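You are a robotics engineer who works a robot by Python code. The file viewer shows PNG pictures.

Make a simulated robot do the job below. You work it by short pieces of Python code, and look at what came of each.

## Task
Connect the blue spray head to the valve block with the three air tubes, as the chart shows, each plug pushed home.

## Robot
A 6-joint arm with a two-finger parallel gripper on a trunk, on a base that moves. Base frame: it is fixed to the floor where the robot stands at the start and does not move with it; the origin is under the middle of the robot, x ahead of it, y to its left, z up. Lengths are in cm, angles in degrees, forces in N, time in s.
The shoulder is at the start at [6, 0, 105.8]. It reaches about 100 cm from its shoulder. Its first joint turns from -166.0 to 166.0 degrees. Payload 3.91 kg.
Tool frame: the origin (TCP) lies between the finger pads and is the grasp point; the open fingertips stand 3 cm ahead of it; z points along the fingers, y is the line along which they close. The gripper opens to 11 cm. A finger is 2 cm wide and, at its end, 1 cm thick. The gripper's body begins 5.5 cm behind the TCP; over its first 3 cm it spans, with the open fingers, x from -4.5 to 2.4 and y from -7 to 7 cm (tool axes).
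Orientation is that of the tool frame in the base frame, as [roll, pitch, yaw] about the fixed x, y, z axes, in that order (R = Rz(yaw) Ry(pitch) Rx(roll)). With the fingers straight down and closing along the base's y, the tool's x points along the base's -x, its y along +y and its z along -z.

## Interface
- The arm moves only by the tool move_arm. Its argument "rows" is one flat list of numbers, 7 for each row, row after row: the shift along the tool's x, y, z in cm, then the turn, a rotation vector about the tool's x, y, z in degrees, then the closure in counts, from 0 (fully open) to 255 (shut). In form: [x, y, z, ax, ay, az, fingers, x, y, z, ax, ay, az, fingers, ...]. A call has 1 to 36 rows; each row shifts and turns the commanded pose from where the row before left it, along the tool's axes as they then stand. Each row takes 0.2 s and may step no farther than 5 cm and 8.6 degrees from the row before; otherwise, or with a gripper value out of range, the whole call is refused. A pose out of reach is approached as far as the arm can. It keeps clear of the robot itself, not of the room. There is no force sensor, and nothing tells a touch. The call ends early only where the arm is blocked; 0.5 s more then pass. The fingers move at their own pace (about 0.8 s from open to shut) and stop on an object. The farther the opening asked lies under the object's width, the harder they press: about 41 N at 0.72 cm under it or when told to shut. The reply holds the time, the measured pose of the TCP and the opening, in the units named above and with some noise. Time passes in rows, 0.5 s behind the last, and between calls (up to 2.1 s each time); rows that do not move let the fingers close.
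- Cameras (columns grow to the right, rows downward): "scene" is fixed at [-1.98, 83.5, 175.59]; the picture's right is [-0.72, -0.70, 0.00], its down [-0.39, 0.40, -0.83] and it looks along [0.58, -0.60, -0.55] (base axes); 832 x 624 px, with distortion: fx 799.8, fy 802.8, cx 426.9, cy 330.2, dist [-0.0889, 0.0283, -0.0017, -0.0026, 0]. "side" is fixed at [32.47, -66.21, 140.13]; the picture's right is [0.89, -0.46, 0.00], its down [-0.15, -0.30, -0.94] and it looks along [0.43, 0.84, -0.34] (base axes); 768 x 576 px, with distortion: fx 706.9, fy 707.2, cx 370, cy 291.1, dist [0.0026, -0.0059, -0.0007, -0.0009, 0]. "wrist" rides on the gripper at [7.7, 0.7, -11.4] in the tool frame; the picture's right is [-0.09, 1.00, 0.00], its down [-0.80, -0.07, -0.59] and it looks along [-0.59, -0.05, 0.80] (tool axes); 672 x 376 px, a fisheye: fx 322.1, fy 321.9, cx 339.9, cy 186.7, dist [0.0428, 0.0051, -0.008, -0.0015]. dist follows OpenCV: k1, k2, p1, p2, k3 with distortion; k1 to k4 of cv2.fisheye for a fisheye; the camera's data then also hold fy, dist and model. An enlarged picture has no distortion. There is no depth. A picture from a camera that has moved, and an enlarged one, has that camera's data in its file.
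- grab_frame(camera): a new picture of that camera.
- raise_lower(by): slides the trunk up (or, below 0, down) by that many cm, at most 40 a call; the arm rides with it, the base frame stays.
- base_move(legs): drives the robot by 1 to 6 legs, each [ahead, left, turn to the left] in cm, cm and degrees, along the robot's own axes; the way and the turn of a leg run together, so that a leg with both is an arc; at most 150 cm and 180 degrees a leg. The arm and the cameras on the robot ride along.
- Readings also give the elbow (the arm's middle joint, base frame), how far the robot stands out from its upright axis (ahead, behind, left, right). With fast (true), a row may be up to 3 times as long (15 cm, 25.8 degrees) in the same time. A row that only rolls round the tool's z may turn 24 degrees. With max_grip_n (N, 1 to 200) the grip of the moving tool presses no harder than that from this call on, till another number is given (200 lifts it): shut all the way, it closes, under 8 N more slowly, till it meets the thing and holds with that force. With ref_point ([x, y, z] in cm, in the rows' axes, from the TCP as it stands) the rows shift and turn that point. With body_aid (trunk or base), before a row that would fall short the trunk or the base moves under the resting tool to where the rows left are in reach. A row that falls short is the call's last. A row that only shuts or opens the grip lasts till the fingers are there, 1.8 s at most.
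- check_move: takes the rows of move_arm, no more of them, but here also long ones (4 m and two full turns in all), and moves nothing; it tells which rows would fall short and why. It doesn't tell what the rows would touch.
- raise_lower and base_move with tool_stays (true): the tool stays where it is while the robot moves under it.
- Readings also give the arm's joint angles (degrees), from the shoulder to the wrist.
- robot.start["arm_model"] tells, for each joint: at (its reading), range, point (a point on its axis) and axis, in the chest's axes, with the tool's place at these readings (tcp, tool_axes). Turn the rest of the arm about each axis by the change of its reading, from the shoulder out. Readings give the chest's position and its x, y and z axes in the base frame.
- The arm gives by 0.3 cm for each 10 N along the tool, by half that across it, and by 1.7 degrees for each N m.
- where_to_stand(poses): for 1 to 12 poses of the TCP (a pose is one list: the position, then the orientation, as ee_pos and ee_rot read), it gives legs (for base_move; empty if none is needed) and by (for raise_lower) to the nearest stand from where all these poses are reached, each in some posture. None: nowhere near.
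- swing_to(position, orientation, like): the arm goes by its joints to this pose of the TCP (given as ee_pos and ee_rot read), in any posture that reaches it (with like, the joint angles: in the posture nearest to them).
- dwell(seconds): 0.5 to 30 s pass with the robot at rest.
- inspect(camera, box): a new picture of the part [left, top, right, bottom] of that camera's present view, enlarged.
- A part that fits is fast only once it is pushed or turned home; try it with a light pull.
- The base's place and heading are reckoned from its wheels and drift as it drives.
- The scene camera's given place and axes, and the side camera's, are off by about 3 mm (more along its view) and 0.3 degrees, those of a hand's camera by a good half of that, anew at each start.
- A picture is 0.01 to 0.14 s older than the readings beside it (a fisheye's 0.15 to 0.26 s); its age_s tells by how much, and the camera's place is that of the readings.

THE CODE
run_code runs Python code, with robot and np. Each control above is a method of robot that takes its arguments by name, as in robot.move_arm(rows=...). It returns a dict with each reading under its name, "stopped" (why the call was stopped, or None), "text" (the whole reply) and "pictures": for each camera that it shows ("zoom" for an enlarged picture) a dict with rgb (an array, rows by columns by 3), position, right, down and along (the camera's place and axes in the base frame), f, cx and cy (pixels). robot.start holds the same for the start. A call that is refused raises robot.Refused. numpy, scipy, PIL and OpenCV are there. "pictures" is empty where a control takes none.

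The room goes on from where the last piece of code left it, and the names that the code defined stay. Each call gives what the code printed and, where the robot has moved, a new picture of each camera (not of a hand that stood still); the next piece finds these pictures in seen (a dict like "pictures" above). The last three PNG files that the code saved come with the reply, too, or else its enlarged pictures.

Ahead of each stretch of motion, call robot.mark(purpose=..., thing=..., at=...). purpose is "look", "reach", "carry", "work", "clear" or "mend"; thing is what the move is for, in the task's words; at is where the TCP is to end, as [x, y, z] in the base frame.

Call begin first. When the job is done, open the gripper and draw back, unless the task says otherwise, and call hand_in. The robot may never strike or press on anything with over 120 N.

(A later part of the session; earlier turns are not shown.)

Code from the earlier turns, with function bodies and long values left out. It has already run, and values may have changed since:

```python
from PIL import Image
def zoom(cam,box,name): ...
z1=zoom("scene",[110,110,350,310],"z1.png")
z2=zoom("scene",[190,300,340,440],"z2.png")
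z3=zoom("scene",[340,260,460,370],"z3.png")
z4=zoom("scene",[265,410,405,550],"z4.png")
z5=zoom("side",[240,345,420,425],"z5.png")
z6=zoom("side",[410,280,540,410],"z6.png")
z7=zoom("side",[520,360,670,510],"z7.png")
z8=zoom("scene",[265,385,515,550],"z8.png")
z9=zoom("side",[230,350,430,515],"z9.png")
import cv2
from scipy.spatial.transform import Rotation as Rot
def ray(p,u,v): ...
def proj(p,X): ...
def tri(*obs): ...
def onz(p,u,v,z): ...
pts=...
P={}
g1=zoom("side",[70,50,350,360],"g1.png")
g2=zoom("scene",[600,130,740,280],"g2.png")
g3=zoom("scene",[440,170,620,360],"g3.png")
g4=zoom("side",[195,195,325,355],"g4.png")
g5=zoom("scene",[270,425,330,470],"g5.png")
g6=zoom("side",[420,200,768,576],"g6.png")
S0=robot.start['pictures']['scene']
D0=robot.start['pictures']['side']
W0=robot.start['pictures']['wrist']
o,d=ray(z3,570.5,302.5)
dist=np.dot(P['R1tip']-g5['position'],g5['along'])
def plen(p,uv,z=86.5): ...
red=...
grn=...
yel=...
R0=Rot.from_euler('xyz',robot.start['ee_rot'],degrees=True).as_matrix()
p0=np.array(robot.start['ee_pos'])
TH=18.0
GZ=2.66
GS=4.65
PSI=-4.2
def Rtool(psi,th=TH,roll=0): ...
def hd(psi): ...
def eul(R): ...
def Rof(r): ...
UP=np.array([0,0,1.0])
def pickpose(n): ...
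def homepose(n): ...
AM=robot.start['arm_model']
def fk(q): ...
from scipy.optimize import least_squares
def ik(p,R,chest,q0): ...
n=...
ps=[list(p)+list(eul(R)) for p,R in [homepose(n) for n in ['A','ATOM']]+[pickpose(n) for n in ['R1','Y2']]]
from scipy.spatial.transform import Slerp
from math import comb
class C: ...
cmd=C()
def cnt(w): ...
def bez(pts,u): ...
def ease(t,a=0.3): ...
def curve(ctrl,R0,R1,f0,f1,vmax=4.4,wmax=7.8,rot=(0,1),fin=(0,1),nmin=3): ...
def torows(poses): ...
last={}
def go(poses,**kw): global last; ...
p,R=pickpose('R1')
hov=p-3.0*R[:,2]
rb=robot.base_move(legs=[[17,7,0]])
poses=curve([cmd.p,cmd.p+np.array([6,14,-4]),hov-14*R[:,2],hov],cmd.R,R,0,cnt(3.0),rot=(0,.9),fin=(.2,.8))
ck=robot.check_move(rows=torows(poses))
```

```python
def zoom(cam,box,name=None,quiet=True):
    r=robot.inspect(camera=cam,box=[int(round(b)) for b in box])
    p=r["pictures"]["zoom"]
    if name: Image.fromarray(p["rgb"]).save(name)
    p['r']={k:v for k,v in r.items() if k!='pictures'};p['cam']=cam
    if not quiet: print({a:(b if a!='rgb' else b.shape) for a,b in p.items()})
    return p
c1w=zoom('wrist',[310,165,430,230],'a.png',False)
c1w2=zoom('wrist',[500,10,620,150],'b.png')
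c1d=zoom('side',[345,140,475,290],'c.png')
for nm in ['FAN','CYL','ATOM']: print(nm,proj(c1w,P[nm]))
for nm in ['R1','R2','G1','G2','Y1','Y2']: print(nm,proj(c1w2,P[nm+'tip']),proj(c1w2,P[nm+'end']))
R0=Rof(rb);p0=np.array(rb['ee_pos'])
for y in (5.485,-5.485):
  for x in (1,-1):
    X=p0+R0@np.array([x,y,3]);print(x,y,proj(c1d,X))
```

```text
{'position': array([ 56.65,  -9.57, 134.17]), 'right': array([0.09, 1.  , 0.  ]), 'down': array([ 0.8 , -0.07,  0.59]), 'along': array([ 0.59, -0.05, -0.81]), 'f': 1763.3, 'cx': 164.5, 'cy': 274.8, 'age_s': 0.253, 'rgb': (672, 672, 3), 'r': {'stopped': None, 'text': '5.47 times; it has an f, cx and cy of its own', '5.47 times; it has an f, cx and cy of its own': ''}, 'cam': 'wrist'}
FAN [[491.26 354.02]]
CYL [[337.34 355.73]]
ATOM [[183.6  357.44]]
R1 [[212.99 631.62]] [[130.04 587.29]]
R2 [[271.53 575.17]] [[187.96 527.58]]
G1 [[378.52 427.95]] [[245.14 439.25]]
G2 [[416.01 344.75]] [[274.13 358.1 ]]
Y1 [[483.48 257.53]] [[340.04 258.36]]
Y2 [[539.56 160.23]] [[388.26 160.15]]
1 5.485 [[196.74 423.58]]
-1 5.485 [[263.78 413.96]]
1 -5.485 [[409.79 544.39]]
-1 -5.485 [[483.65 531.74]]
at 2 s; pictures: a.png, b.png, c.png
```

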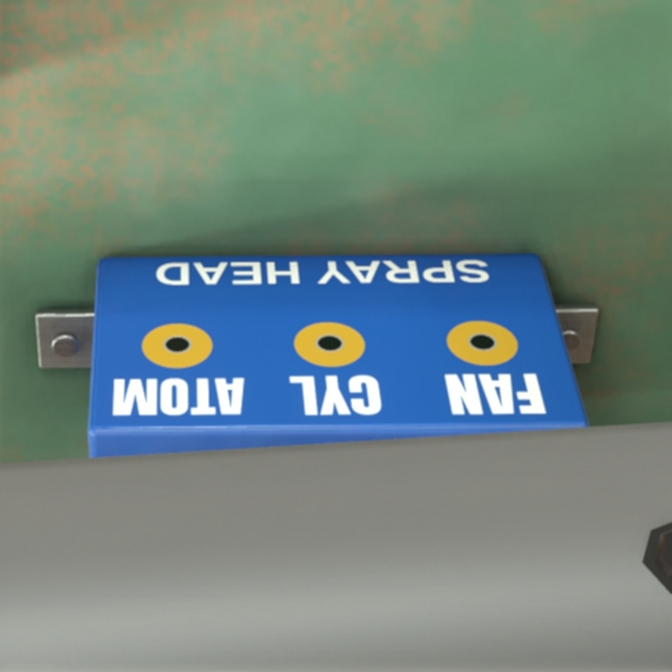

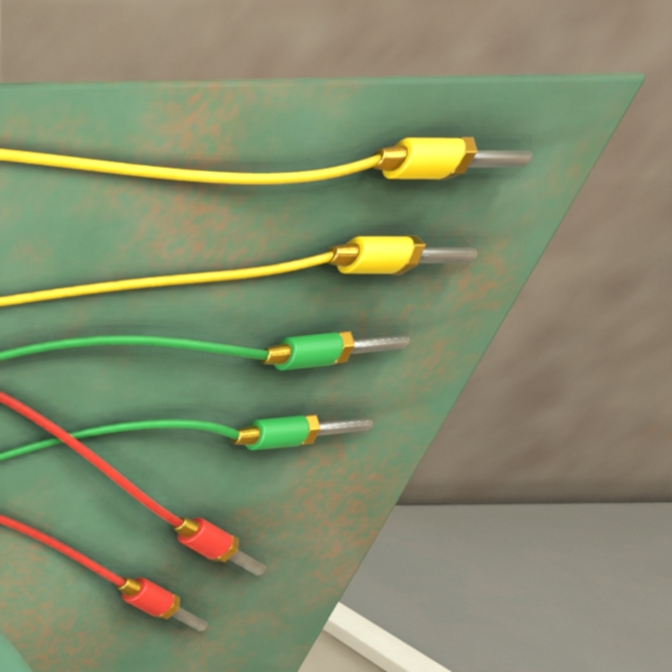

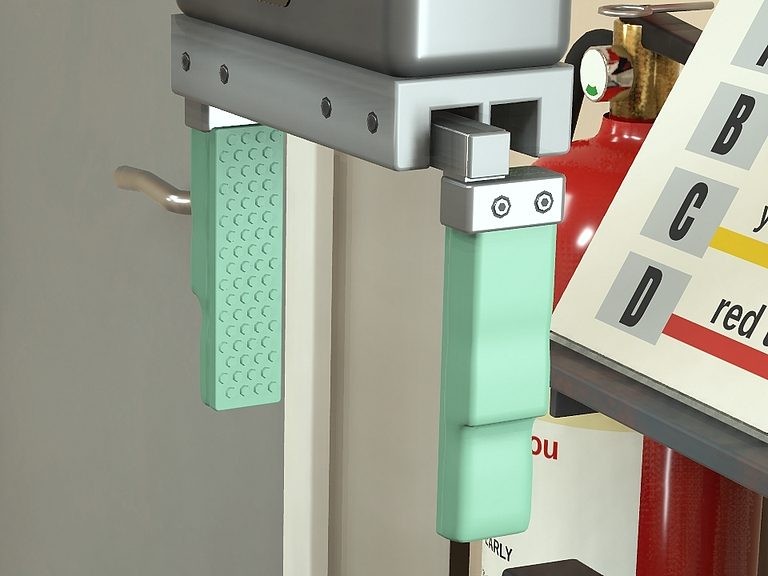

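```python
c1s=zoom('scene',[495,135,600,250])
r1=go(poses)
def box(cam,X,w,h=None):
    p={'scene':S0,'side':D0}[cam];u,v=proj(p,X)[0];h=h or w*0.75
    return [u-w/2,v-h/2,u+w/2,v+h/2]
G=P['R1tip']-GS*hd(60)
c2w=zoom('wrist',[260,70,420,230],'a.png')
c2s=zoom('scene',box('scene',G+2*UP,130),'b.png')
c2d=zoom('side',box('side',G+3*UP,125),'c.png')
```

```text
n 17 t 6.4 stopped None pos [82.25, 23.68, 92.56] err [-0.14 -0.03  0.18] rot err [-0.04  0.13 -0.1 ] open 2.98 q [-17.4, 50.5, 0.0, 71.3, 16.8, 45.9, -52.9]
at 6 s; pictures: scene, wrist, side, a.png, b.png, c.png
```

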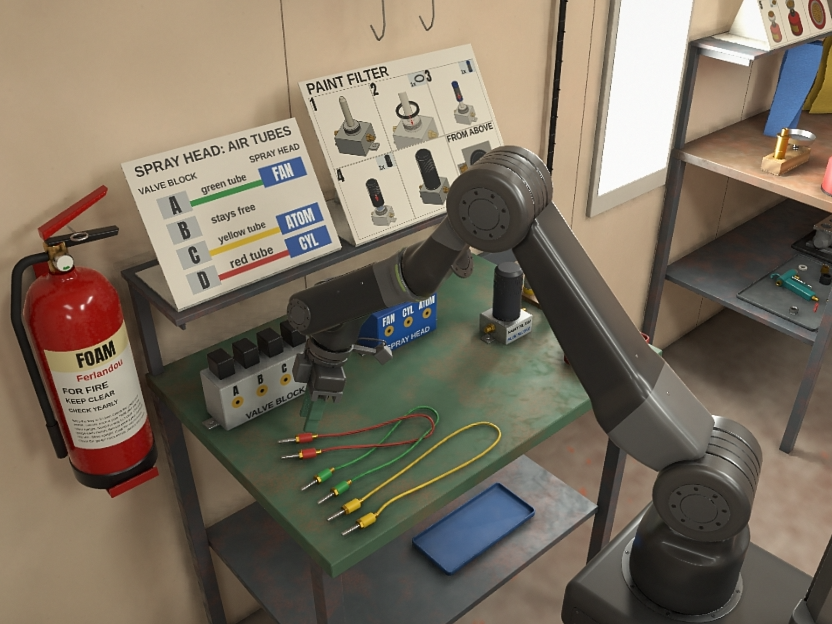

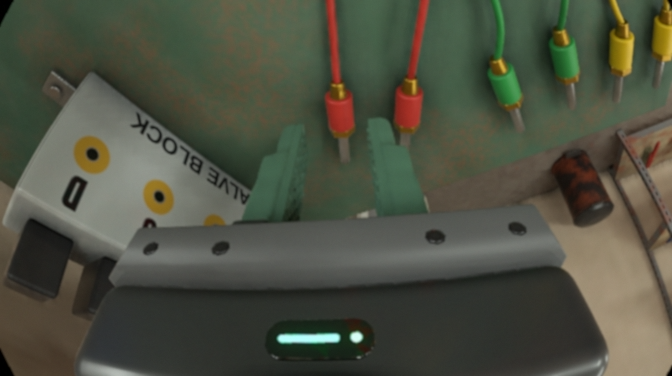

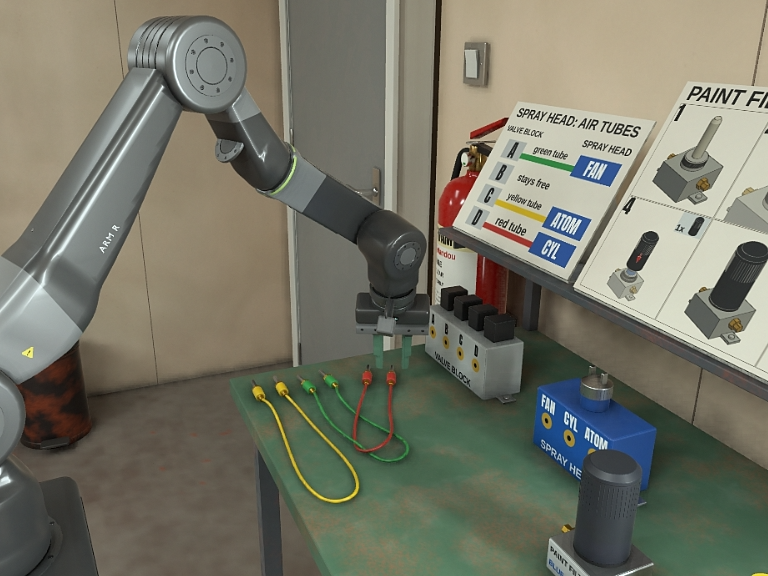

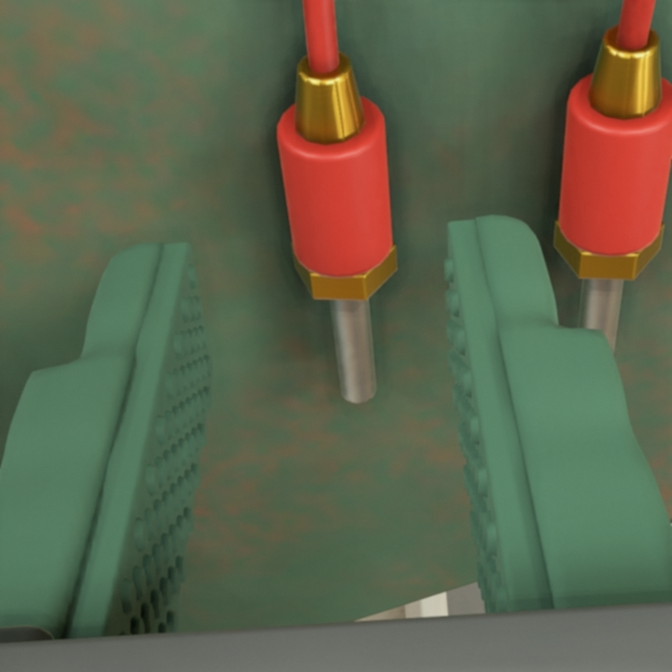

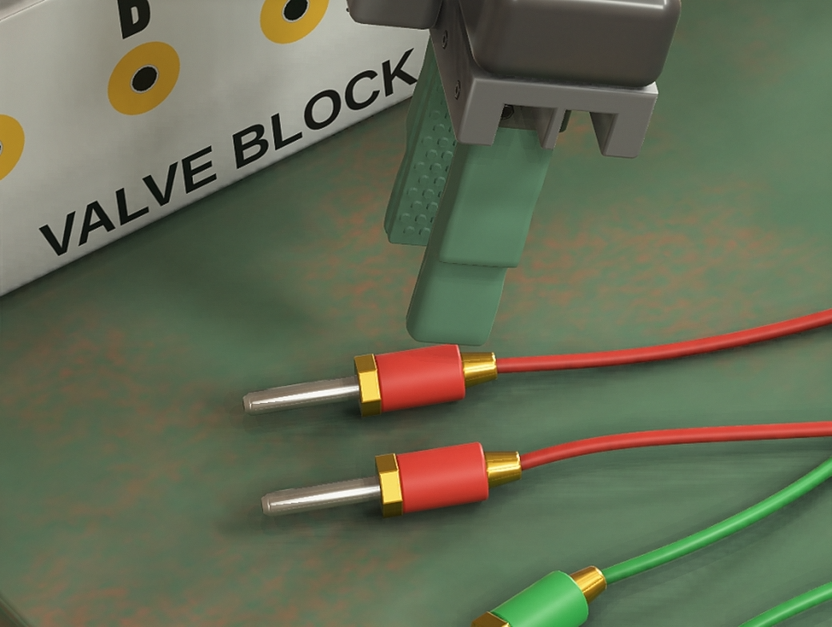

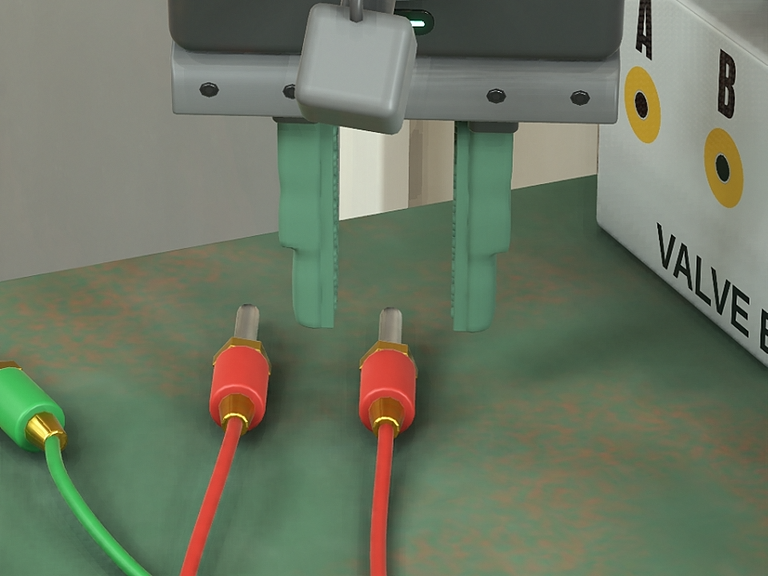

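```python
c2w2=zoom('wrist',[50,110,200,240],'a.png')
c2w3=zoom('wrist',[470,5,650,150],'b.png')
Image.fromarray(c1s['rgb']).save('c.png')
```

```text
at 6 s; pictures: a.png, b.png, c.png
```

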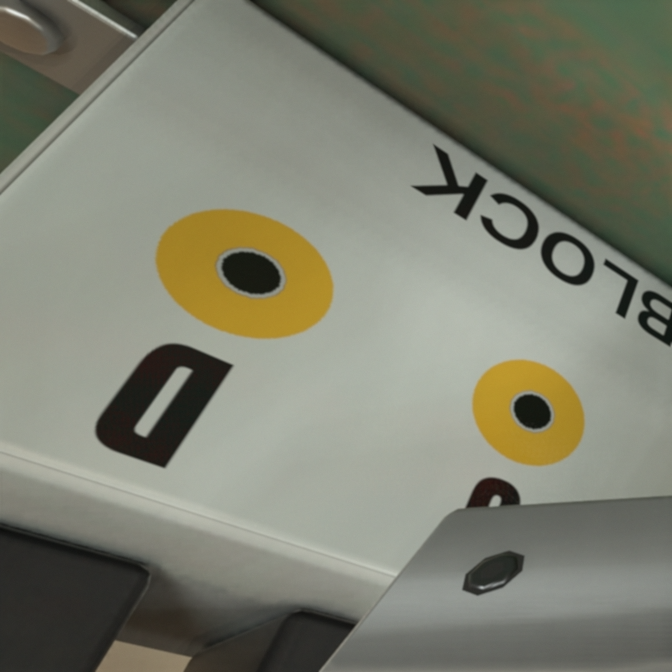

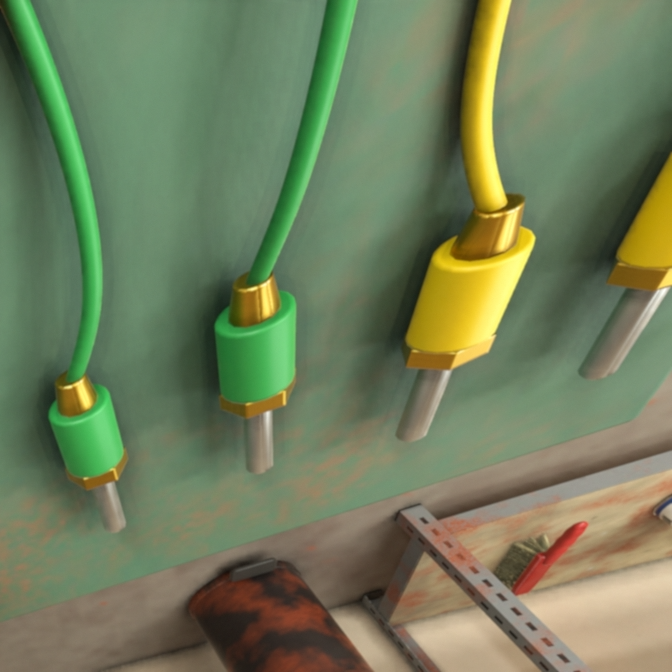

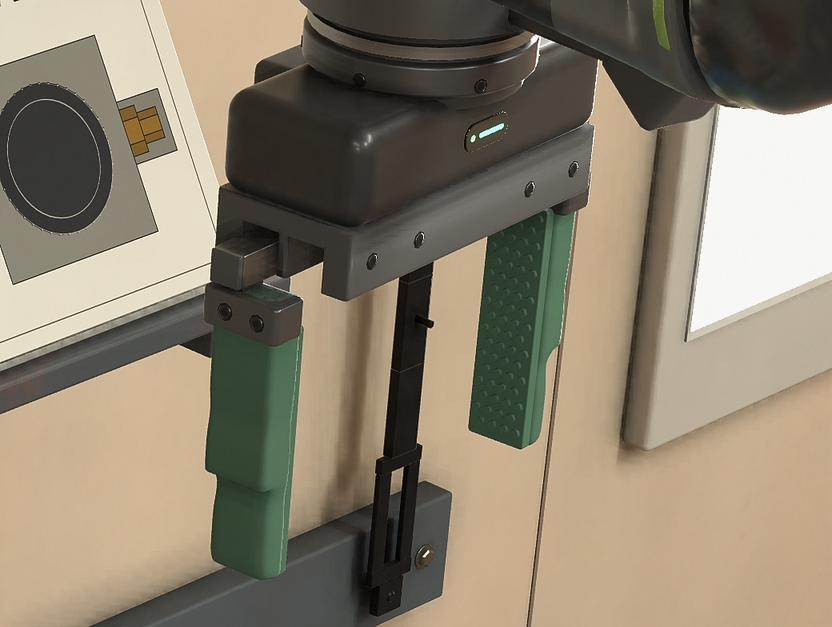

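```python
c2w4=zoom('wrist',[125,205,245,285],'a.png')
c2w5=zoom('wrist',[415,195,535,275],'b.png')
c2s2=zoom('scene',box('scene',G+4*UP,70),'c.png')
for i in range(4):
    r=robot.grab_frame(camera='wrist');print(r.keys(), r['pictures']['wrist']['position'])
```

```text
dict_keys(['stopped', 'text', 'taken', 'pictures']) [ 76.31  14.74 101.02]
dict_keys(['stopped', 'text', 'taken', 'pictures']) [ 76.31  14.74 101.02]
dict_keys(['stopped', 'text', 'taken', 'pictures']) [ 76.31  14.74 101.02]
dict_keys(['stopped', 'text', 'taken', 'pictures']) [ 76.31  14.74 101.02]
at 6 s; pictures: a.png, b.png, c.png
```

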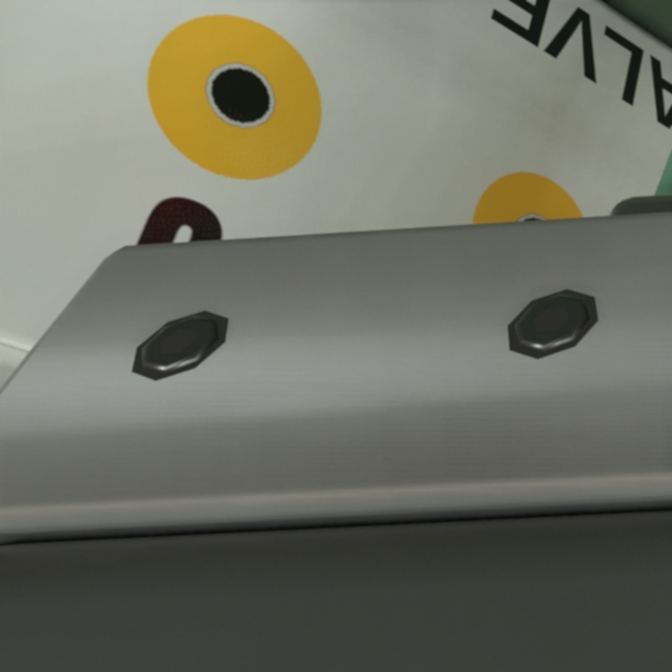

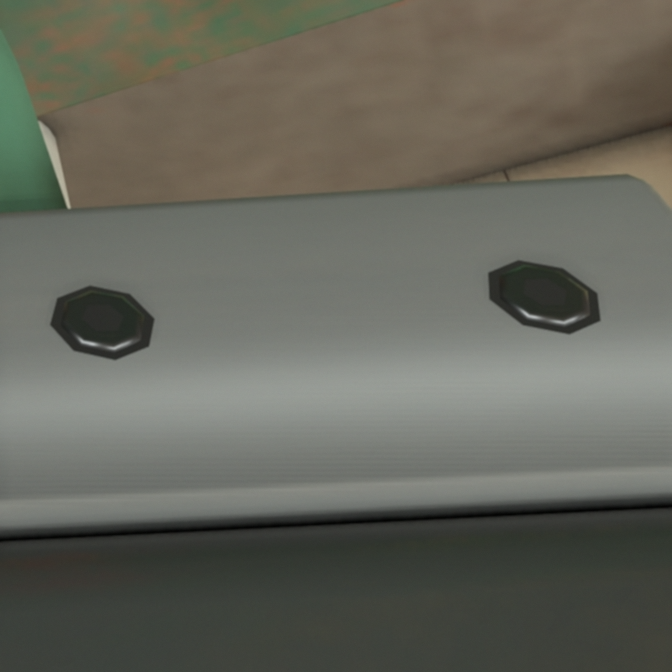

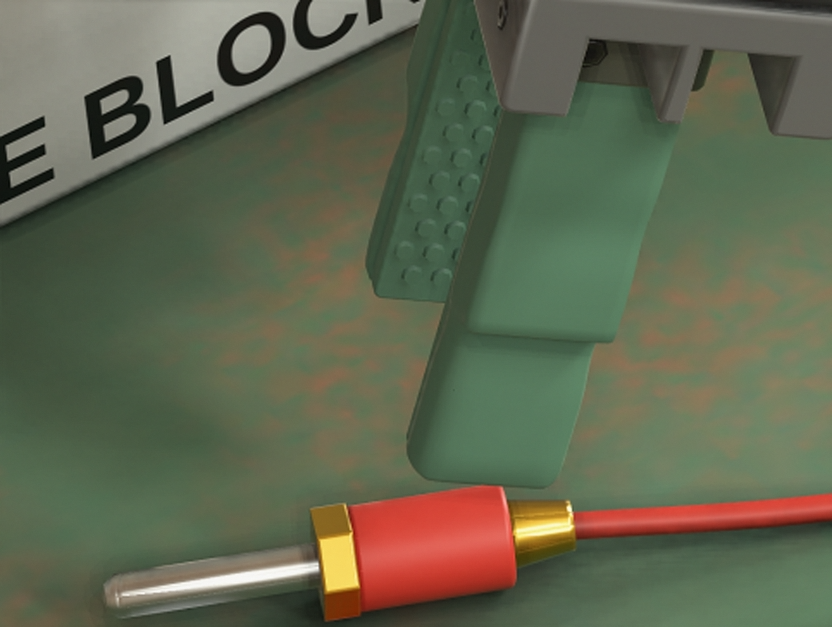

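```python
KP={}  # arm poses
def addpose(k,r): KP[k]=(np.array(r['ee_pos'],float),Rof(r),r['opening'])
addpose('k0',robot.start);addpose('k1',rb);addpose('k2',r1)
# nominal mount
def camR(p): return np.stack([p['right'],p['down'],p['along']],1)
for k,p in (('k0',W0),('k1',c1w),('k2',c2w)):
    pp,RR,_=KP[k];print(RR.T@(p['position']-pp),np.degrees(Rot.from_matrix(RR.T@camR(p)).as_rotvec()))
MP=np.mean([KP[k][1].T@(p['position']-KP[k][0]) for k,p in (('k0',W0),('k1',c1w),('k2',c2w))],0)
MR=Rot.from_matrix([KP[k][1].T@camR(p) for k,p in (('k0',W0),('k1',c1w),('k2',c2w))]).mean().as_matrix()
for p in (z1,z2,z3,z4,z8,g2,g3,g5): p['cam']='scene'
for p in (z5,z6,z7,z9,g1,g4,g6): p['cam']='side'
OBS=[]
def ob(p,k,name,u,v,s=1.5): OBS.append((p,k,name,u,v,s))
for n,o in pts.items():
    for p,u,v in o: ob(p,None,n,u,v,1.0 if n in('A','B','C','D','FAN','CYL') else 2.5)
ob(z3,None,'ATOM',570.5,302.5,1)
for p,k,L in [(c2w4,'k2',dict(s4=(180,345),s3=(553,323))),(c2w5,'k2',dict(s2=(103,322),s1=(544,297)))]:
    for n,(u,v) in L.items(): ob(p,k,'@'+n,u,v,6)
for p,k,L in [(g1,'k0',dict(s1=(366,251),s2=(379,260),s3=(416,286),s4=(433,297))),(g4,'k0',{'s3':(266,31),'s4':(298,55),'f++':(248,357),'f-+':(330,345)}),
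  (c1d,'k1',{'s1':(186,61),'s2':(224,74),'s3':(326,107),'s4':(373,122),'f++':(216,410),'f-+':(281,402)}),
  (c2d,'k2',{'s1':(209,90),'s3':(496,96),'s4':(580,98),'f++':(333,327),'f+-':(454,331)}),
  (g2,'k0',{'s1':(402,309),'s2':(434,290),'s3':(508,248),'s4':(538,231),'f+-':(469,449)}),
  (c1s,'k1',{'s1':(372,261),'s2':(419,240),'s3':(530,189),'s4':(574,169),'f+-':(521,449),'f--':(469,431)}),
  (c2s,'k2',{'b1':(458,90),'b2':(447,41)}),(c2s2,'k2',{'f--':(377,297)}),
  (c2w,'k2',{'f+-':(188,243),'f++':(449,222)})]:
    for n,(u,v) in L.items(): ob(p,k,'@'+n,u,v,1.5 if p is not c2w and p is not c2s2 else 3)
for p,k,L,s in [(c1w,'k1',dict(FAN=(482,342),CYL=(329.5,343.5),ATOM=(177.5,345)),1),
  (c1w2,'k1',dict(R1tip=(203,627),R2tip=(262,571),G1tip=(371,424),G2tip=(408,342),Y1tip=(475,254),Y2tip=(530,158),R1end=(124,584),R2end=(182,524),G1end=(239,436),G2end=(268,355),Y1end=(333,256),Y2end=(382,158)),2.5),
  (c2w,'k2',dict(R1end=(324,68),R1tip=(359,393),R2end=(632,40)),5),(c2w2,'k2',dict(D=(251,272),C=(532,411)),2),
  (c2w3,'k2',dict(G1end=(73,380),G2end=(256,281),Y1end=(498,207),G1tip=(115,524),G2tip=(259,464),Y1tip=(412,432),Y2tip=(596,367)),6)]:
    for n,(u,v) in L.items(): ob(p,k,n,u,v,s)
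def rv(v): return Rot.from_rotvec(np.radians(v)).as_matrix()
CAL={}
def gfeat(n,g,w):
    if n[0] in 'sb':
        y={'1':g[1],'2':g[2],'3':-g[2],'4':-g[1]}[n[1]];return np.array([g[0]*(1 if n[0]=='s' else -1),y,g[3]])
    return np.array([g[4]*(1 if n[1]=='+' else -1),(w/2+g[5])*(1 if n[2]=='+' else -1),g[6]])
def BA(verbose=True):
    lm=sorted({o[2] for o in OBS if o[2][0]!='@'});ks=sorted(KP)
    x0=np.r_[np.zeros(18),[2.0,5.2,2.9,-6.2,1.0,0.05,3.0],np.zeros(6*len(ks)),np.concatenate([P[n] for n in lm])]
    sig=np.r_[[.35]*3,[.3]*3,[.35]*3,[.3]*3,[.18]*3,[.18]*3,[1,1,1,1,.05,.05,.08],np.concatenate([([.5,.5,.05,.08,.08,.5] if k=='k0' else [.05]*3+[.08]*3) for k in ks])]
    def unpack(x):
        c={'scene':x[0:6],'side':x[6:12],'wrist':x[12:18]};g=x[18:25]
        kp={k:(KP[k][0]+x[25+6*i:28+6*i],rv(x[28+6*i:31+6*i])@KP[k][1],KP[k][2]) for i,k in enumerate(ks)}
        o=25+6*len(ks);return c,g,kp,{n:x[o+3*i:o+3*i+3] for i,n in enumerate(lm)}
    def f(x):
        c,g,kp,L=unpack(x);res=[]
        cams={'scene':(S0['position']+c['scene'][:3],camR(S0)@rv(c['scene'][3:])),'side':(D0['position']+c['side'][:3],camR(D0)@rv(c['side'][3:]))}
        mw=(MP+c['wrist'][:3],MR@rv(c['wrist'][3:]))
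        for p,k,n,u,v,s in OBS:
            X=L[n] if n[0]!='@' else kp[k][0]+kp[k][1]@gfeat(n[1:],g,kp[k][2])
            o,Rc=cams[p['cam']] if p['cam']!='wrist' else (kp[k][0]+kp[k][1]@mw[0],kp[k][1]@mw[1])
            Y=Rc.T@(X-o);res+=[(Y[0]/Y[2]*p['f']+p['cx']-u)/s,(Y[1]/Y[2]*p['f']+p['cy']-v)/s]
        return np.r_[res,(x[:len(sig)]-x0[:len(sig)])/sig]
    s=least_squares(f,x0,loss='soft_l1',f_scale=2)
    c,g,kp,L=unpack(s.x);CAL.update(c=c,g=g,kp=kp,L=L)
    if verbose:
        print('cams',c,'g',g);print({k:s.x[25+6*i:31+6*i] for i,k in enumerate(ks)})
        r=s.fun[:2*len(OBS)].reshape(-1,2);print('rms',np.sqrt((r**2).mean()))
        for o,e in zip(OBS,r):
            if np.abs(e).max()>1.8: print(' out',o[0]['cam'],o[1],o[2],e)
        cov=np.linalg.inv(s.jac.T@s.jac);sd=np.sqrt(np.diag(cov));o=25+6*len(ks)
        for i,n in enumerate(lm): print(n,L[n],L[n]-P[n],'sd',sd[o+3*i:o+3*i+3])
BA()
```

```text
[  7.6    0.62 -11.49] [-27.63 -30.14  91.47]
[  7.5    0.52 -11.43] [-27.57 -30.01  91.47]
[  7.6    0.66 -11.34] [-27.6  -30.08  91.44]
cams {'scene': array([ 0.08, -0.36, -0.28, -0.05,  0.03, -0.2 ]), 'side': array([-0.58,  0.36, -0.08, -0.17,  0.16, -0.02]), 'wrist': array([ 0.02,  0.2 ,  0.01,  0.05, -0.03, -0.24])} g [ 2.31  4.59  2.52 -6.4   0.96  0.09  3.  ]
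{'k0': array([-0.2 ,  0.15, -0.02, -0.01,  0.02,  0.01]), 'k1': array([ 0.02, -0.03,  0.04,  0.  ,  0.02,  0.03]), 'k2': array([-0.01,  0.03, -0.01,  0.01, -0.04, -0.03])}
rms 0.29379974500029904
A [94.02 30.35 90.99] [-0.45 -0.18 -0.24] sd [0.08 0.07 0.1 ]
ATOM [ 90.84 -11.9   91.05] [-0.5   0.06 -0.11] sd [0.09 0.07 0.12]
B [93.67 25.58 91.  ] [-0.45 -0.16 -0.23] sd [0.07 0.07 0.1 ]
C [93.29 20.78 91.  ] [-0.46 -0.14 -0.22] sd [0.07 0.06 0.09]
CYL [91.24 -7.17 91.  ] [-0.46 -0.01 -0.16] sd [0.07 0.06 0.1 ]
D [92.96 16.   91.  ] [-0.46 -0.12 -0.21] sd [0.07 0.06 0.09]
FAN [91.59 -2.41 90.99] [-0.46 -0.04 -0.17] sd [0.07 0.06 0.1 ]
G1end [73.74 26.67 86.81] [-0.41 -0.19 -0.16] sd [0.08 0.09 0.12]
G1tip [73.68 33.16 86.89] [-0.43 -0.25 -0.19] sd [0.08 0.09 0.12]
G2end [69.78 26.55 86.83] [-0.39 -0.19 -0.15] sd [0.07 0.09 0.11]
G2tip [69.7  33.06 86.91] [-0.4  -0.26 -0.18] sd [0.08 0.09 0.11]
R1end [81.88 23.39 86.8 ] [-0.42 -0.16 -0.17] sd [0.08 0.08 0.12]
R1tip [85.15 29.02 86.89] [-0.45 -0.23 -0.24] sd [0.09 0.09 0.12]
R2end [78.43 25.41 86.8 ] [-0.44 -0.2  -0.17] sd [0.07 0.08 0.12]
R2tip [81.74 31.02 86.86] [-0.42 -0.24 -0.23] sd [0.1  0.1  0.12]
Y1end [65.55 27.82 86.81] [-0.38 -0.22 -0.15] sd [0.07 0.08 0.11]
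Y1tip [66.04 34.28 86.91] [-0.4  -0.27 -0.17] sd [0.07 0.09 0.11]
Y2end [61.76 28.22 86.79] [-0.37 -0.22 -0.13] sd [0.08 0.09 0.12]
Y2tip [62.32 34.63 86.92] [-0.38 -0.3  -0.18] sd [0.07 0.09 0.11]
sh_bl [91.91  0.07 86.15] [-0.46 -0.07 -0.16] sd [0.11 0.09 0.13]
sh_tl [91.89  0.1  94.85] [-0.45 -0.03 -0.17] sd [0.1  0.09 0.12]
sh_tr [ 90.81 -14.49  94.85] [-0.44  0.03 -0.15] sd [0.11 0.09 0.12]
sh_trb [ 97.54 -15.04  94.87] [-0.44  0.03 -0.17] sd [0.12 0.1  0.13]
vb_bl [94.35 32.96 86.11] [-0.45 -0.21 -0.24] sd [0.12 0.11 0.14]
vb_br [92.9  13.34 86.13] [-0.46 -0.13 -0.18] sd [0.11 0.1  0.13]
vb_tl [94.3  32.89 94.86] [-0.45 -0.18 -0.25] sd [0.12 0.11 0.13]
vb_tr [92.86 13.33 94.91] [-0.46 -0.09 -0.2 ] sd [0.11 0.1  0.12]
at 6 s; pictures: none, as the robot has not moved
```

```python
P.update(CAL['L'])
ZP=86.82
def pickpose2(tip,end,th=TH):
    d=tip-end;psi=np.degrees(np.arctan2(d[1],d[0]))
    G=(tip+end)/2-(GS-3.27)*hd(psi);G[2]=ZP;R=Rtool(psi,th)
    return G-GZ*R[:,2],R,psi
cmd.p,cmd.R=CAL['kp']['k2'][0].copy(),CAL['kp']['k2'][1].copy()
p,R,psi=pickpose2(P['R1tip'],P['R1end']);print(p,psi)
robot.mark(purpose='reach',thing='red tube plug',at=[float(x) for x in p])
poses=curve([cmd.p,p-1.8*R[:,2],p],cmd.R,R,cmd.f,cmd.f,nmin=4)
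poses+=[(p,R,cmd.f),(p,R,255)]
r2=go(poses);addpose('k3',r2)
G=p+GZ*R[:,2]
c3w=zoom('wrist',[280,95,400,215],'a.png')
c3s=zoom('scene',box('scene',G+1*UP,90),'b.png')
c3d=zoom('side',box('side',G+3*UP,110),'c.png')
print(Rof(r2).T@(c3w['position']-r2['ee_pos']))
```

```text
[82.41 24.3  89.35] 59.80068657623039
n 6 t 8.2 stopped None pos [82.55, 24.25, 89.4] err [ 0.14 -0.05  0.05] rot err [-0.08  0.27  0.06] open 1.32 q [-17.8, 53.7, 0.0, 71.0, 17.5, 43.1, -53.6]
[  7.72   0.6  -11.37]
at 8 s; pictures: scene, wrist, side, a.png, b.png, c.png
```

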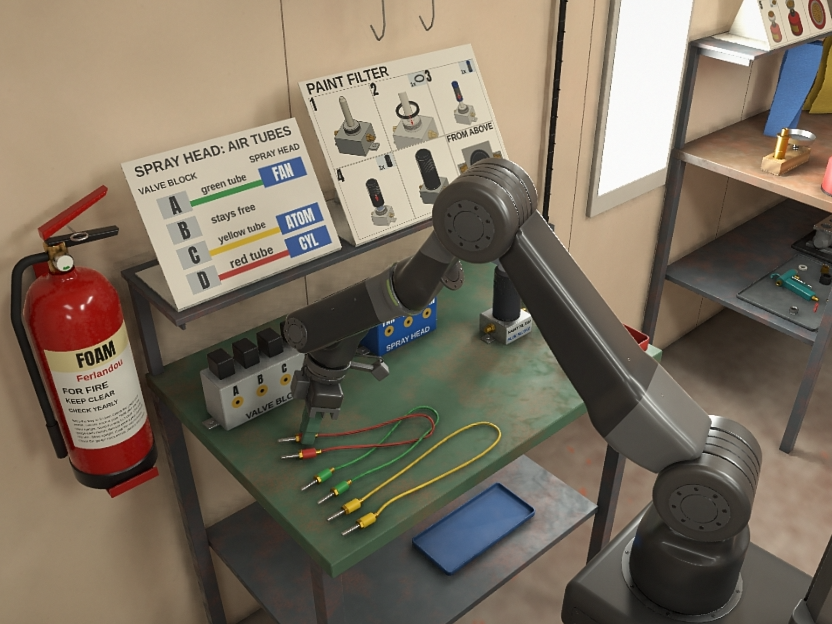

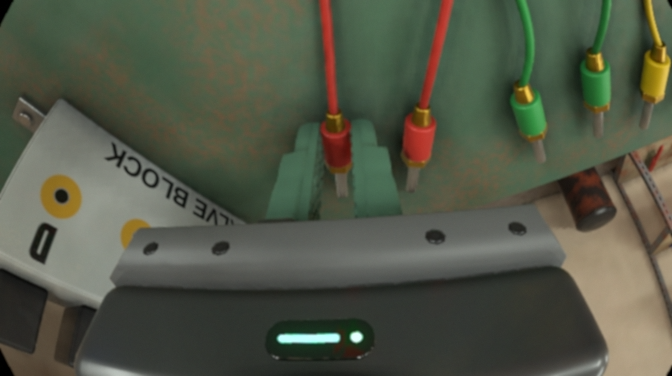

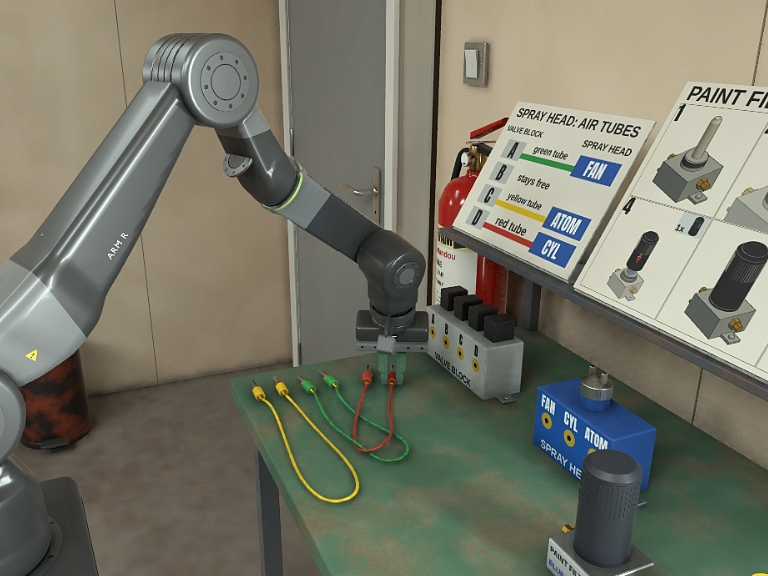

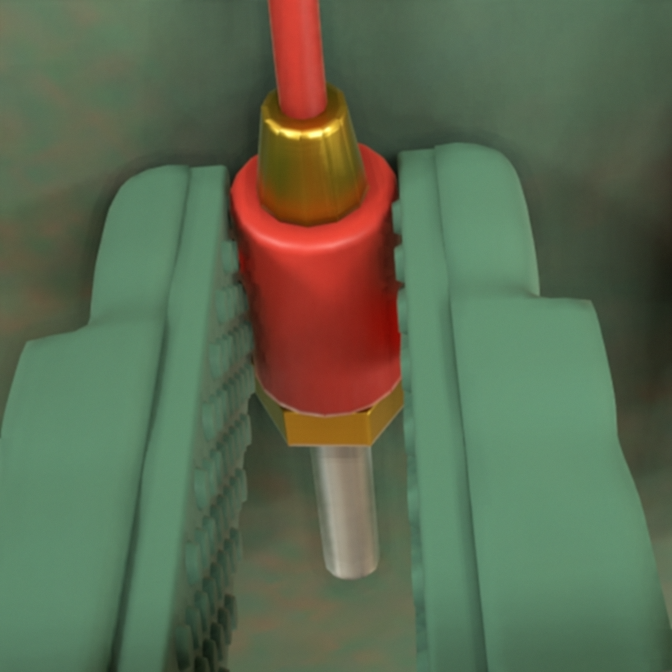

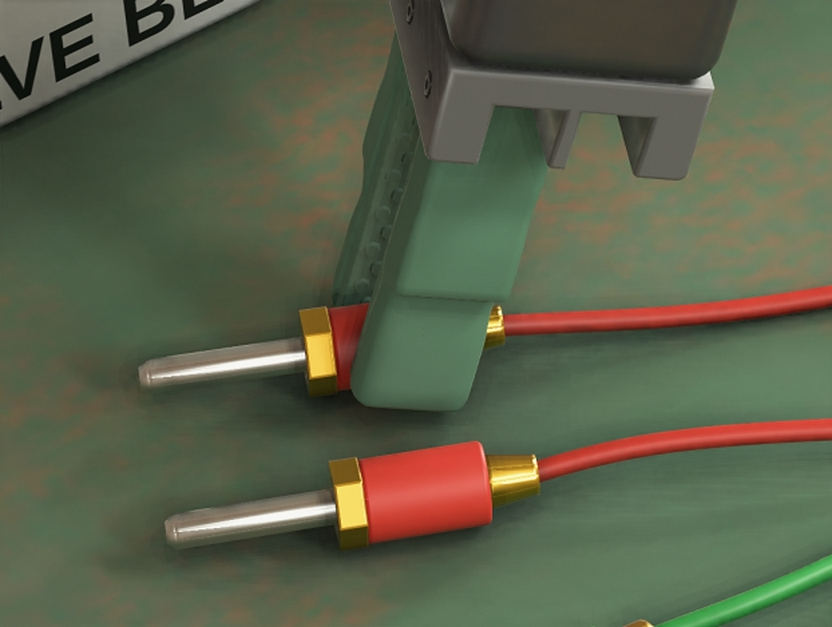

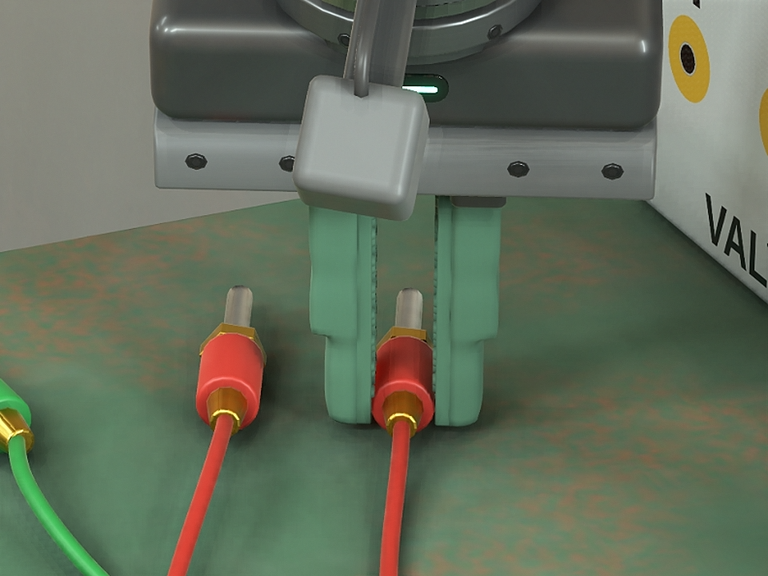

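```python
print(np.polyfit([P[n][1] for n in ['A','B','C','D','FAN','CYL','ATOM']],[P[n][0] for n in ['A','B','C','D','FAN','CYL','ATOM']],1))
PSI=-4.25;N=hd(PSI);LAT=np.cross(UP,N)
def prepose(n,gap,R=None):
    R=Rtool(PSI) if R is None else R;G=P[n]-(GS+gap)*N;return G-GZ*R[:,2],R
p,R=prepose('CYL',1.2)
robot.mark(purpose='carry',thing='red tube plug to CYL',at=[float(x) for x in p])
poses=curve([cmd.p,cmd.p+np.array([0,0,9]),np.array([84,8,98]),p-3.5*N+1.0*UP+1.5*LAT,p],cmd.R,R,255,255,vmax=3.6,rot=(0.08,0.85))
for q in poses: print(q[0],q[0]+q[1]@np.array([-4.42,0,4.1]))
r3=go(poses);addpose('k4',r3)
def look(n,w=70):
    X=P[n]-1.5*N
    a=zoom('wrist',[285,120,400,235],'a.png');b=zoom('scene',box('scene',X,w),'b.png');c=zoom('side',box('side',X,w*1.3),'c.png');return a,b,c
c4w,c4s,c4d=look('CYL')
print(Rof(r3).T@(c4w['position']-r3['ee_pos']))
```

```text
[ 0.07 91.75]
[82.41 24.3  89.65] [85.16 29.02 87.12]
[82.42 24.13 90.8 ] [85.26 28.81 88.27]
[82.5  23.13 92.78] [85.7  27.57 90.24]
[82.64 20.65 94.69] [86.38 24.64 92.15]
[82.76 17.27 95.83] [87.   20.73 93.29]
[82.83 13.72 96.33] [87.48 16.59 93.8 ]
[82.84 10.13 96.43] [87.84 12.36 93.9 ]
[82.83  6.55 96.25] [88.08  8.09 93.72]
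[82.82  2.98 95.85] [88.23  3.81 93.32]
[82.89 -0.55 95.25] [88.36 -0.41 92.72]
[83.15 -3.6  94.56] [88.61 -3.91 92.02]
[83.69 -5.66 93.95] [89.15 -6.06 91.42]
[84.35 -6.53 93.61] [89.8  -6.93 91.08]
[84.58 -6.68 93.53] [90.04 -7.08 91.  ]
n 14 t 12.0 stopped None pos [84.74, -6.78, 93.58] err [ 0.16 -0.1   0.05] rot err [ 0.16 -0.41  0.51] open 1.32 q [7.2, 49.7, 0.0, 73.9, 1.9, 38.0, -4.5]
[  7.59   0.75 -11.33]
at 13 s; pictures: scene, wrist, side, a.png, b.png, c.png
```

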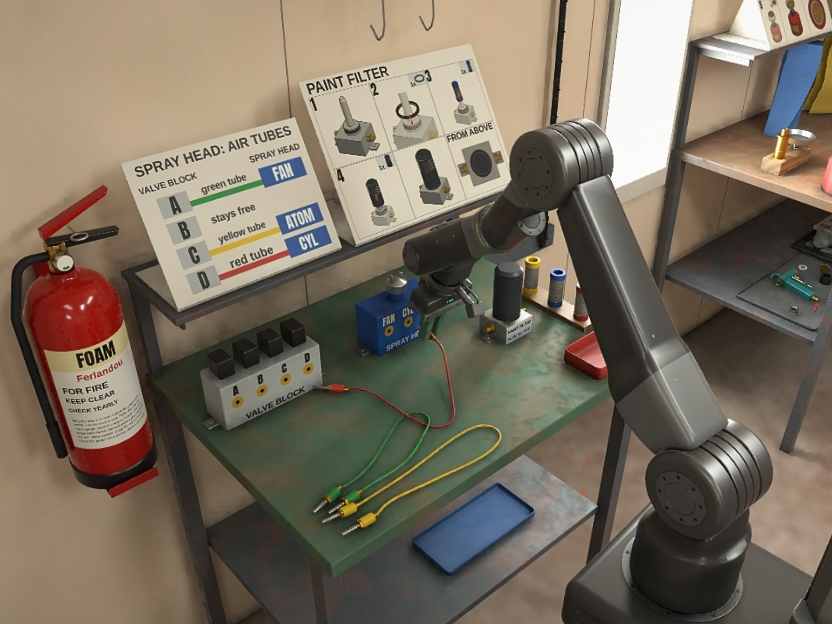

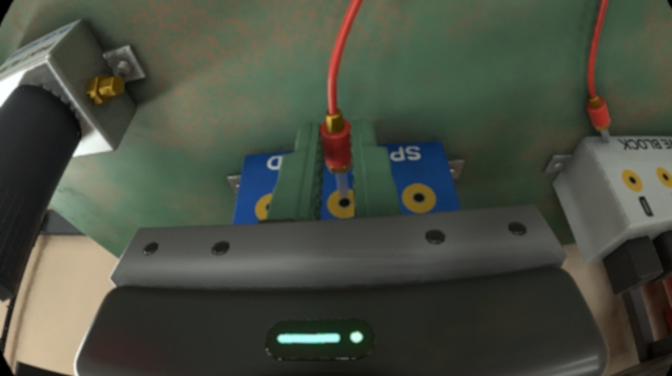

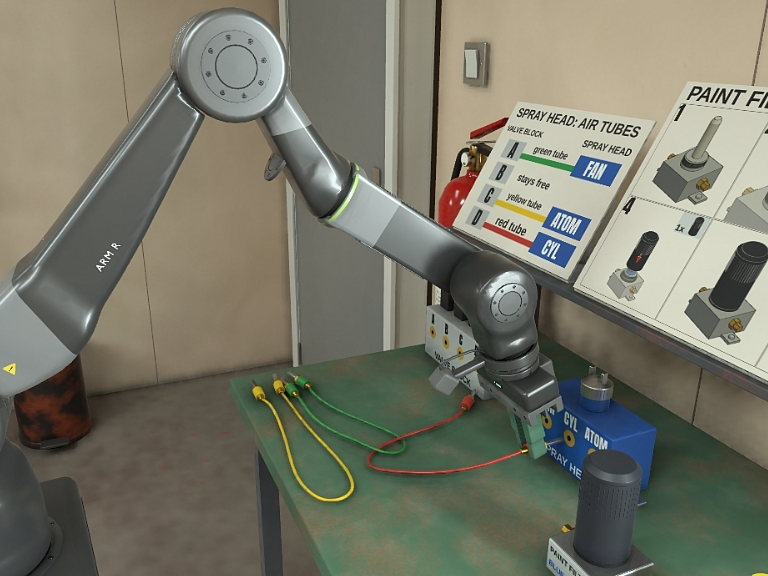

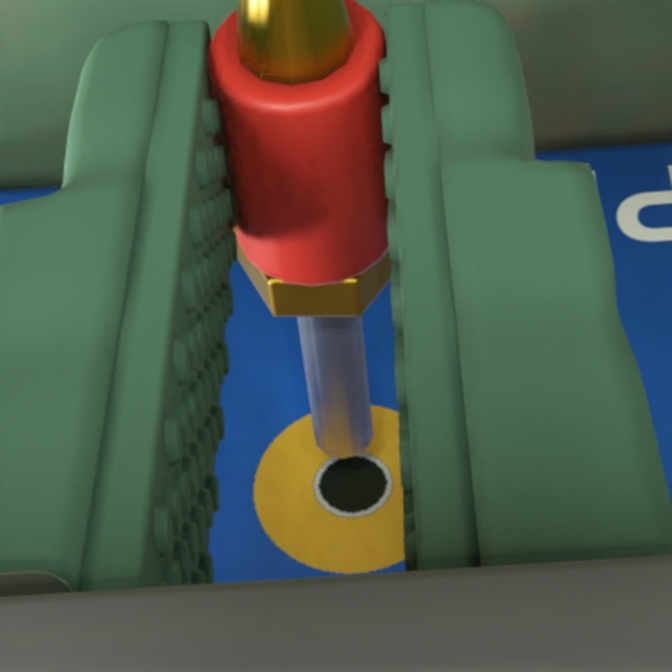

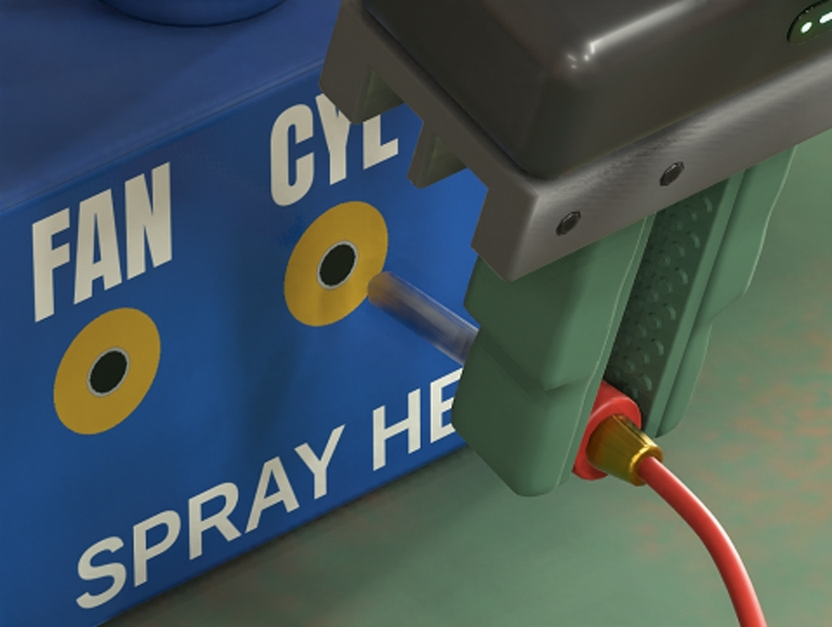

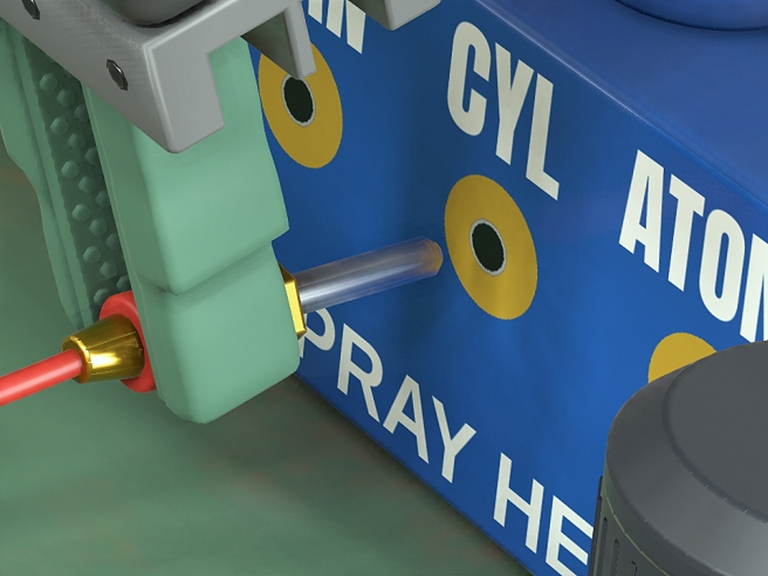

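```python
def cc(p,k=None):
    """the picture with its fitted camera pose"""
    q=dict(p);c=CAL['c'][p['cam']]
    if p['cam']=='wrist':
        pp,RR,_=CAL['kp'][k] if k in CAL['kp'] else KP[k]
        o=pp+RR@(MP+c[:3]);Rc=RR@MR@rv(c[3:])
    else:
        b={'scene':S0,'side':D0}[p['cam']];o=b['position']+c[:3];Rc=camR(b)@rv(c[3:])
    q['position']=o;q['right'],q['down'],q['along']=Rc.T;return q
def portc(p,u,v,r=60):
    """centre of the dark bore near (u,v)"""
    im=p['rgb'].astype(float);g=im.max(2);m=(g<75).astype(np.uint8)
    n,lab,st,cen=cv2.connectedComponentsWithStats(m);i=lab[int(v),int(u)]
    return cen[i] if i>0 else np.array([u,v])
for p_,k,n,u,v in [(c4s,'k4','CYL',337,265),(c4s,'k4','FAN',108,371),(c4d,'k4','CYL',488,247),(c4d,'k4','FAN',298,99),(c4w,'k4','CYL',353,485)]:
    c=portc(p_,u,v);print(n,c,proj(cc(p_,k),P[n]));ob(p_,k,n,*c,1.5)
ob(c4s,'k4','@s1',568,223,2.5);ob(c4s,'k4','@s2',672,173,2.5);ob(c4d,'k4','@s4',117,74,2.5);ob(c4d,'k4','@s3',30,7,3)
ob(c3d,'k3','@s1',196,161);ob(c3d,'k3','@s3',518,169);ob(c3d,'k3','@s4',612,171);ob(c3s,'k3','@b1',428,83,2);ob(c3s,'k3','@b2',409,10,3)
BA(False);P.update(CAL['L']);print(CAL['c'],{k:CAL['kp'][k][0]-KP[k][0] for k in KP});print({n:P[n] for n in ['A','C','D','FAN','CYL','ATOM']})
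s,d,w=cc(c4s),cc(c4d),cc(c4w,'k4')
tip,e=tri((s,375,286),(d,436,254));print('tip',tip,e,'in wrist',proj(w,tip))
end,e=tri((s,648,466),(d,72,364));print('end',end,e)
port,e=tri((s,*portc(c4s,337,265)),(d,*portc(c4d,488,247)));print('port',port,e,proj(w,port))
B=np.stack([N,LAT,UP]);print('tip-port',B@(tip-port),'end-port',B@(end-port))
def draw(p,Xs,name,lines=()):
    im=p['rgb'].copy()
    for X in Xs:
        u,v=proj(p,X)[0];cv2.drawMarker(im,(int(round(u)),int(round(v))),(255,0,255),cv2.MARKER_CROSS,9,1)
    for a,b in lines:
        (u,v),(u2,v2)=proj(p,np.array([a,b]));cv2.line(im,(int(round(u*16)),int(round(v*16))),(int(round(u2*16)),int(round(v2*16))),(0,255,255),1,cv2.LINE_AA,4)
    Image.fromarray(im).save(name)
for q,nm in ((w,'a.png'),(s,'b.png'),(d,'c.png')): draw(q,[tip,end,port],nm,[(port,port-8*N)])
```

```text
CYL [336.87 264.62] [[337.03 263.35]]
FAN [107.9  371.49] [[109.07 371.23]]
CYL [487.49 246.8 ] [[487.52 246.42]]
FAN [297.98  99.27] [[297.7  99.8]]
CYL [352.53 483.78] [[352.59 479.82]]
{'scene': array([-0.01, -0.33, -0.31, -0.01,  0.01, -0.2 ]), 'side': array([-0.59,  0.29, -0.07, -0.16,  0.15, -0.06]), 'wrist': array([ 0.02,  0.19, -0.  ,  0.04, -0.04, -0.25])} {'k0': array([-0.21,  0.12, -0.02]), 'k1': array([ 0.02, -0.04,  0.05]), 'k2': array([ 0.01,  0.03, -0.01]), 'k3': array([-0.02, -0.01,  0.01]), 'k4': array([ 0.  ,  0.02, -0.01])}
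{'A': array([94.04, 30.35, 91.  ]), 'C': array([93.32, 20.78, 91.01]), 'D': array([92.98, 16.  , 91.01]), 'FAN': array([91.63, -2.41, 90.99]), 'CYL': array([91.28, -7.18, 91.01]), 'ATOM': array([ 90.87, -11.92,  91.07])}
tip [90.3  -7.1  91.08] [0.02 0.02] in wrist [[347.85 440.23]]
end [83.71 -6.67 90.86] [0.02 0.02]
port [91.27 -7.19 91.  ] [0. 0.] [[351.26 482.18]]
tip-port [-0.97  0.02  0.08] end-port [-7.57 -0.05 -0.13]
at 13 s; pictures: a.png, b.png, c.png
```

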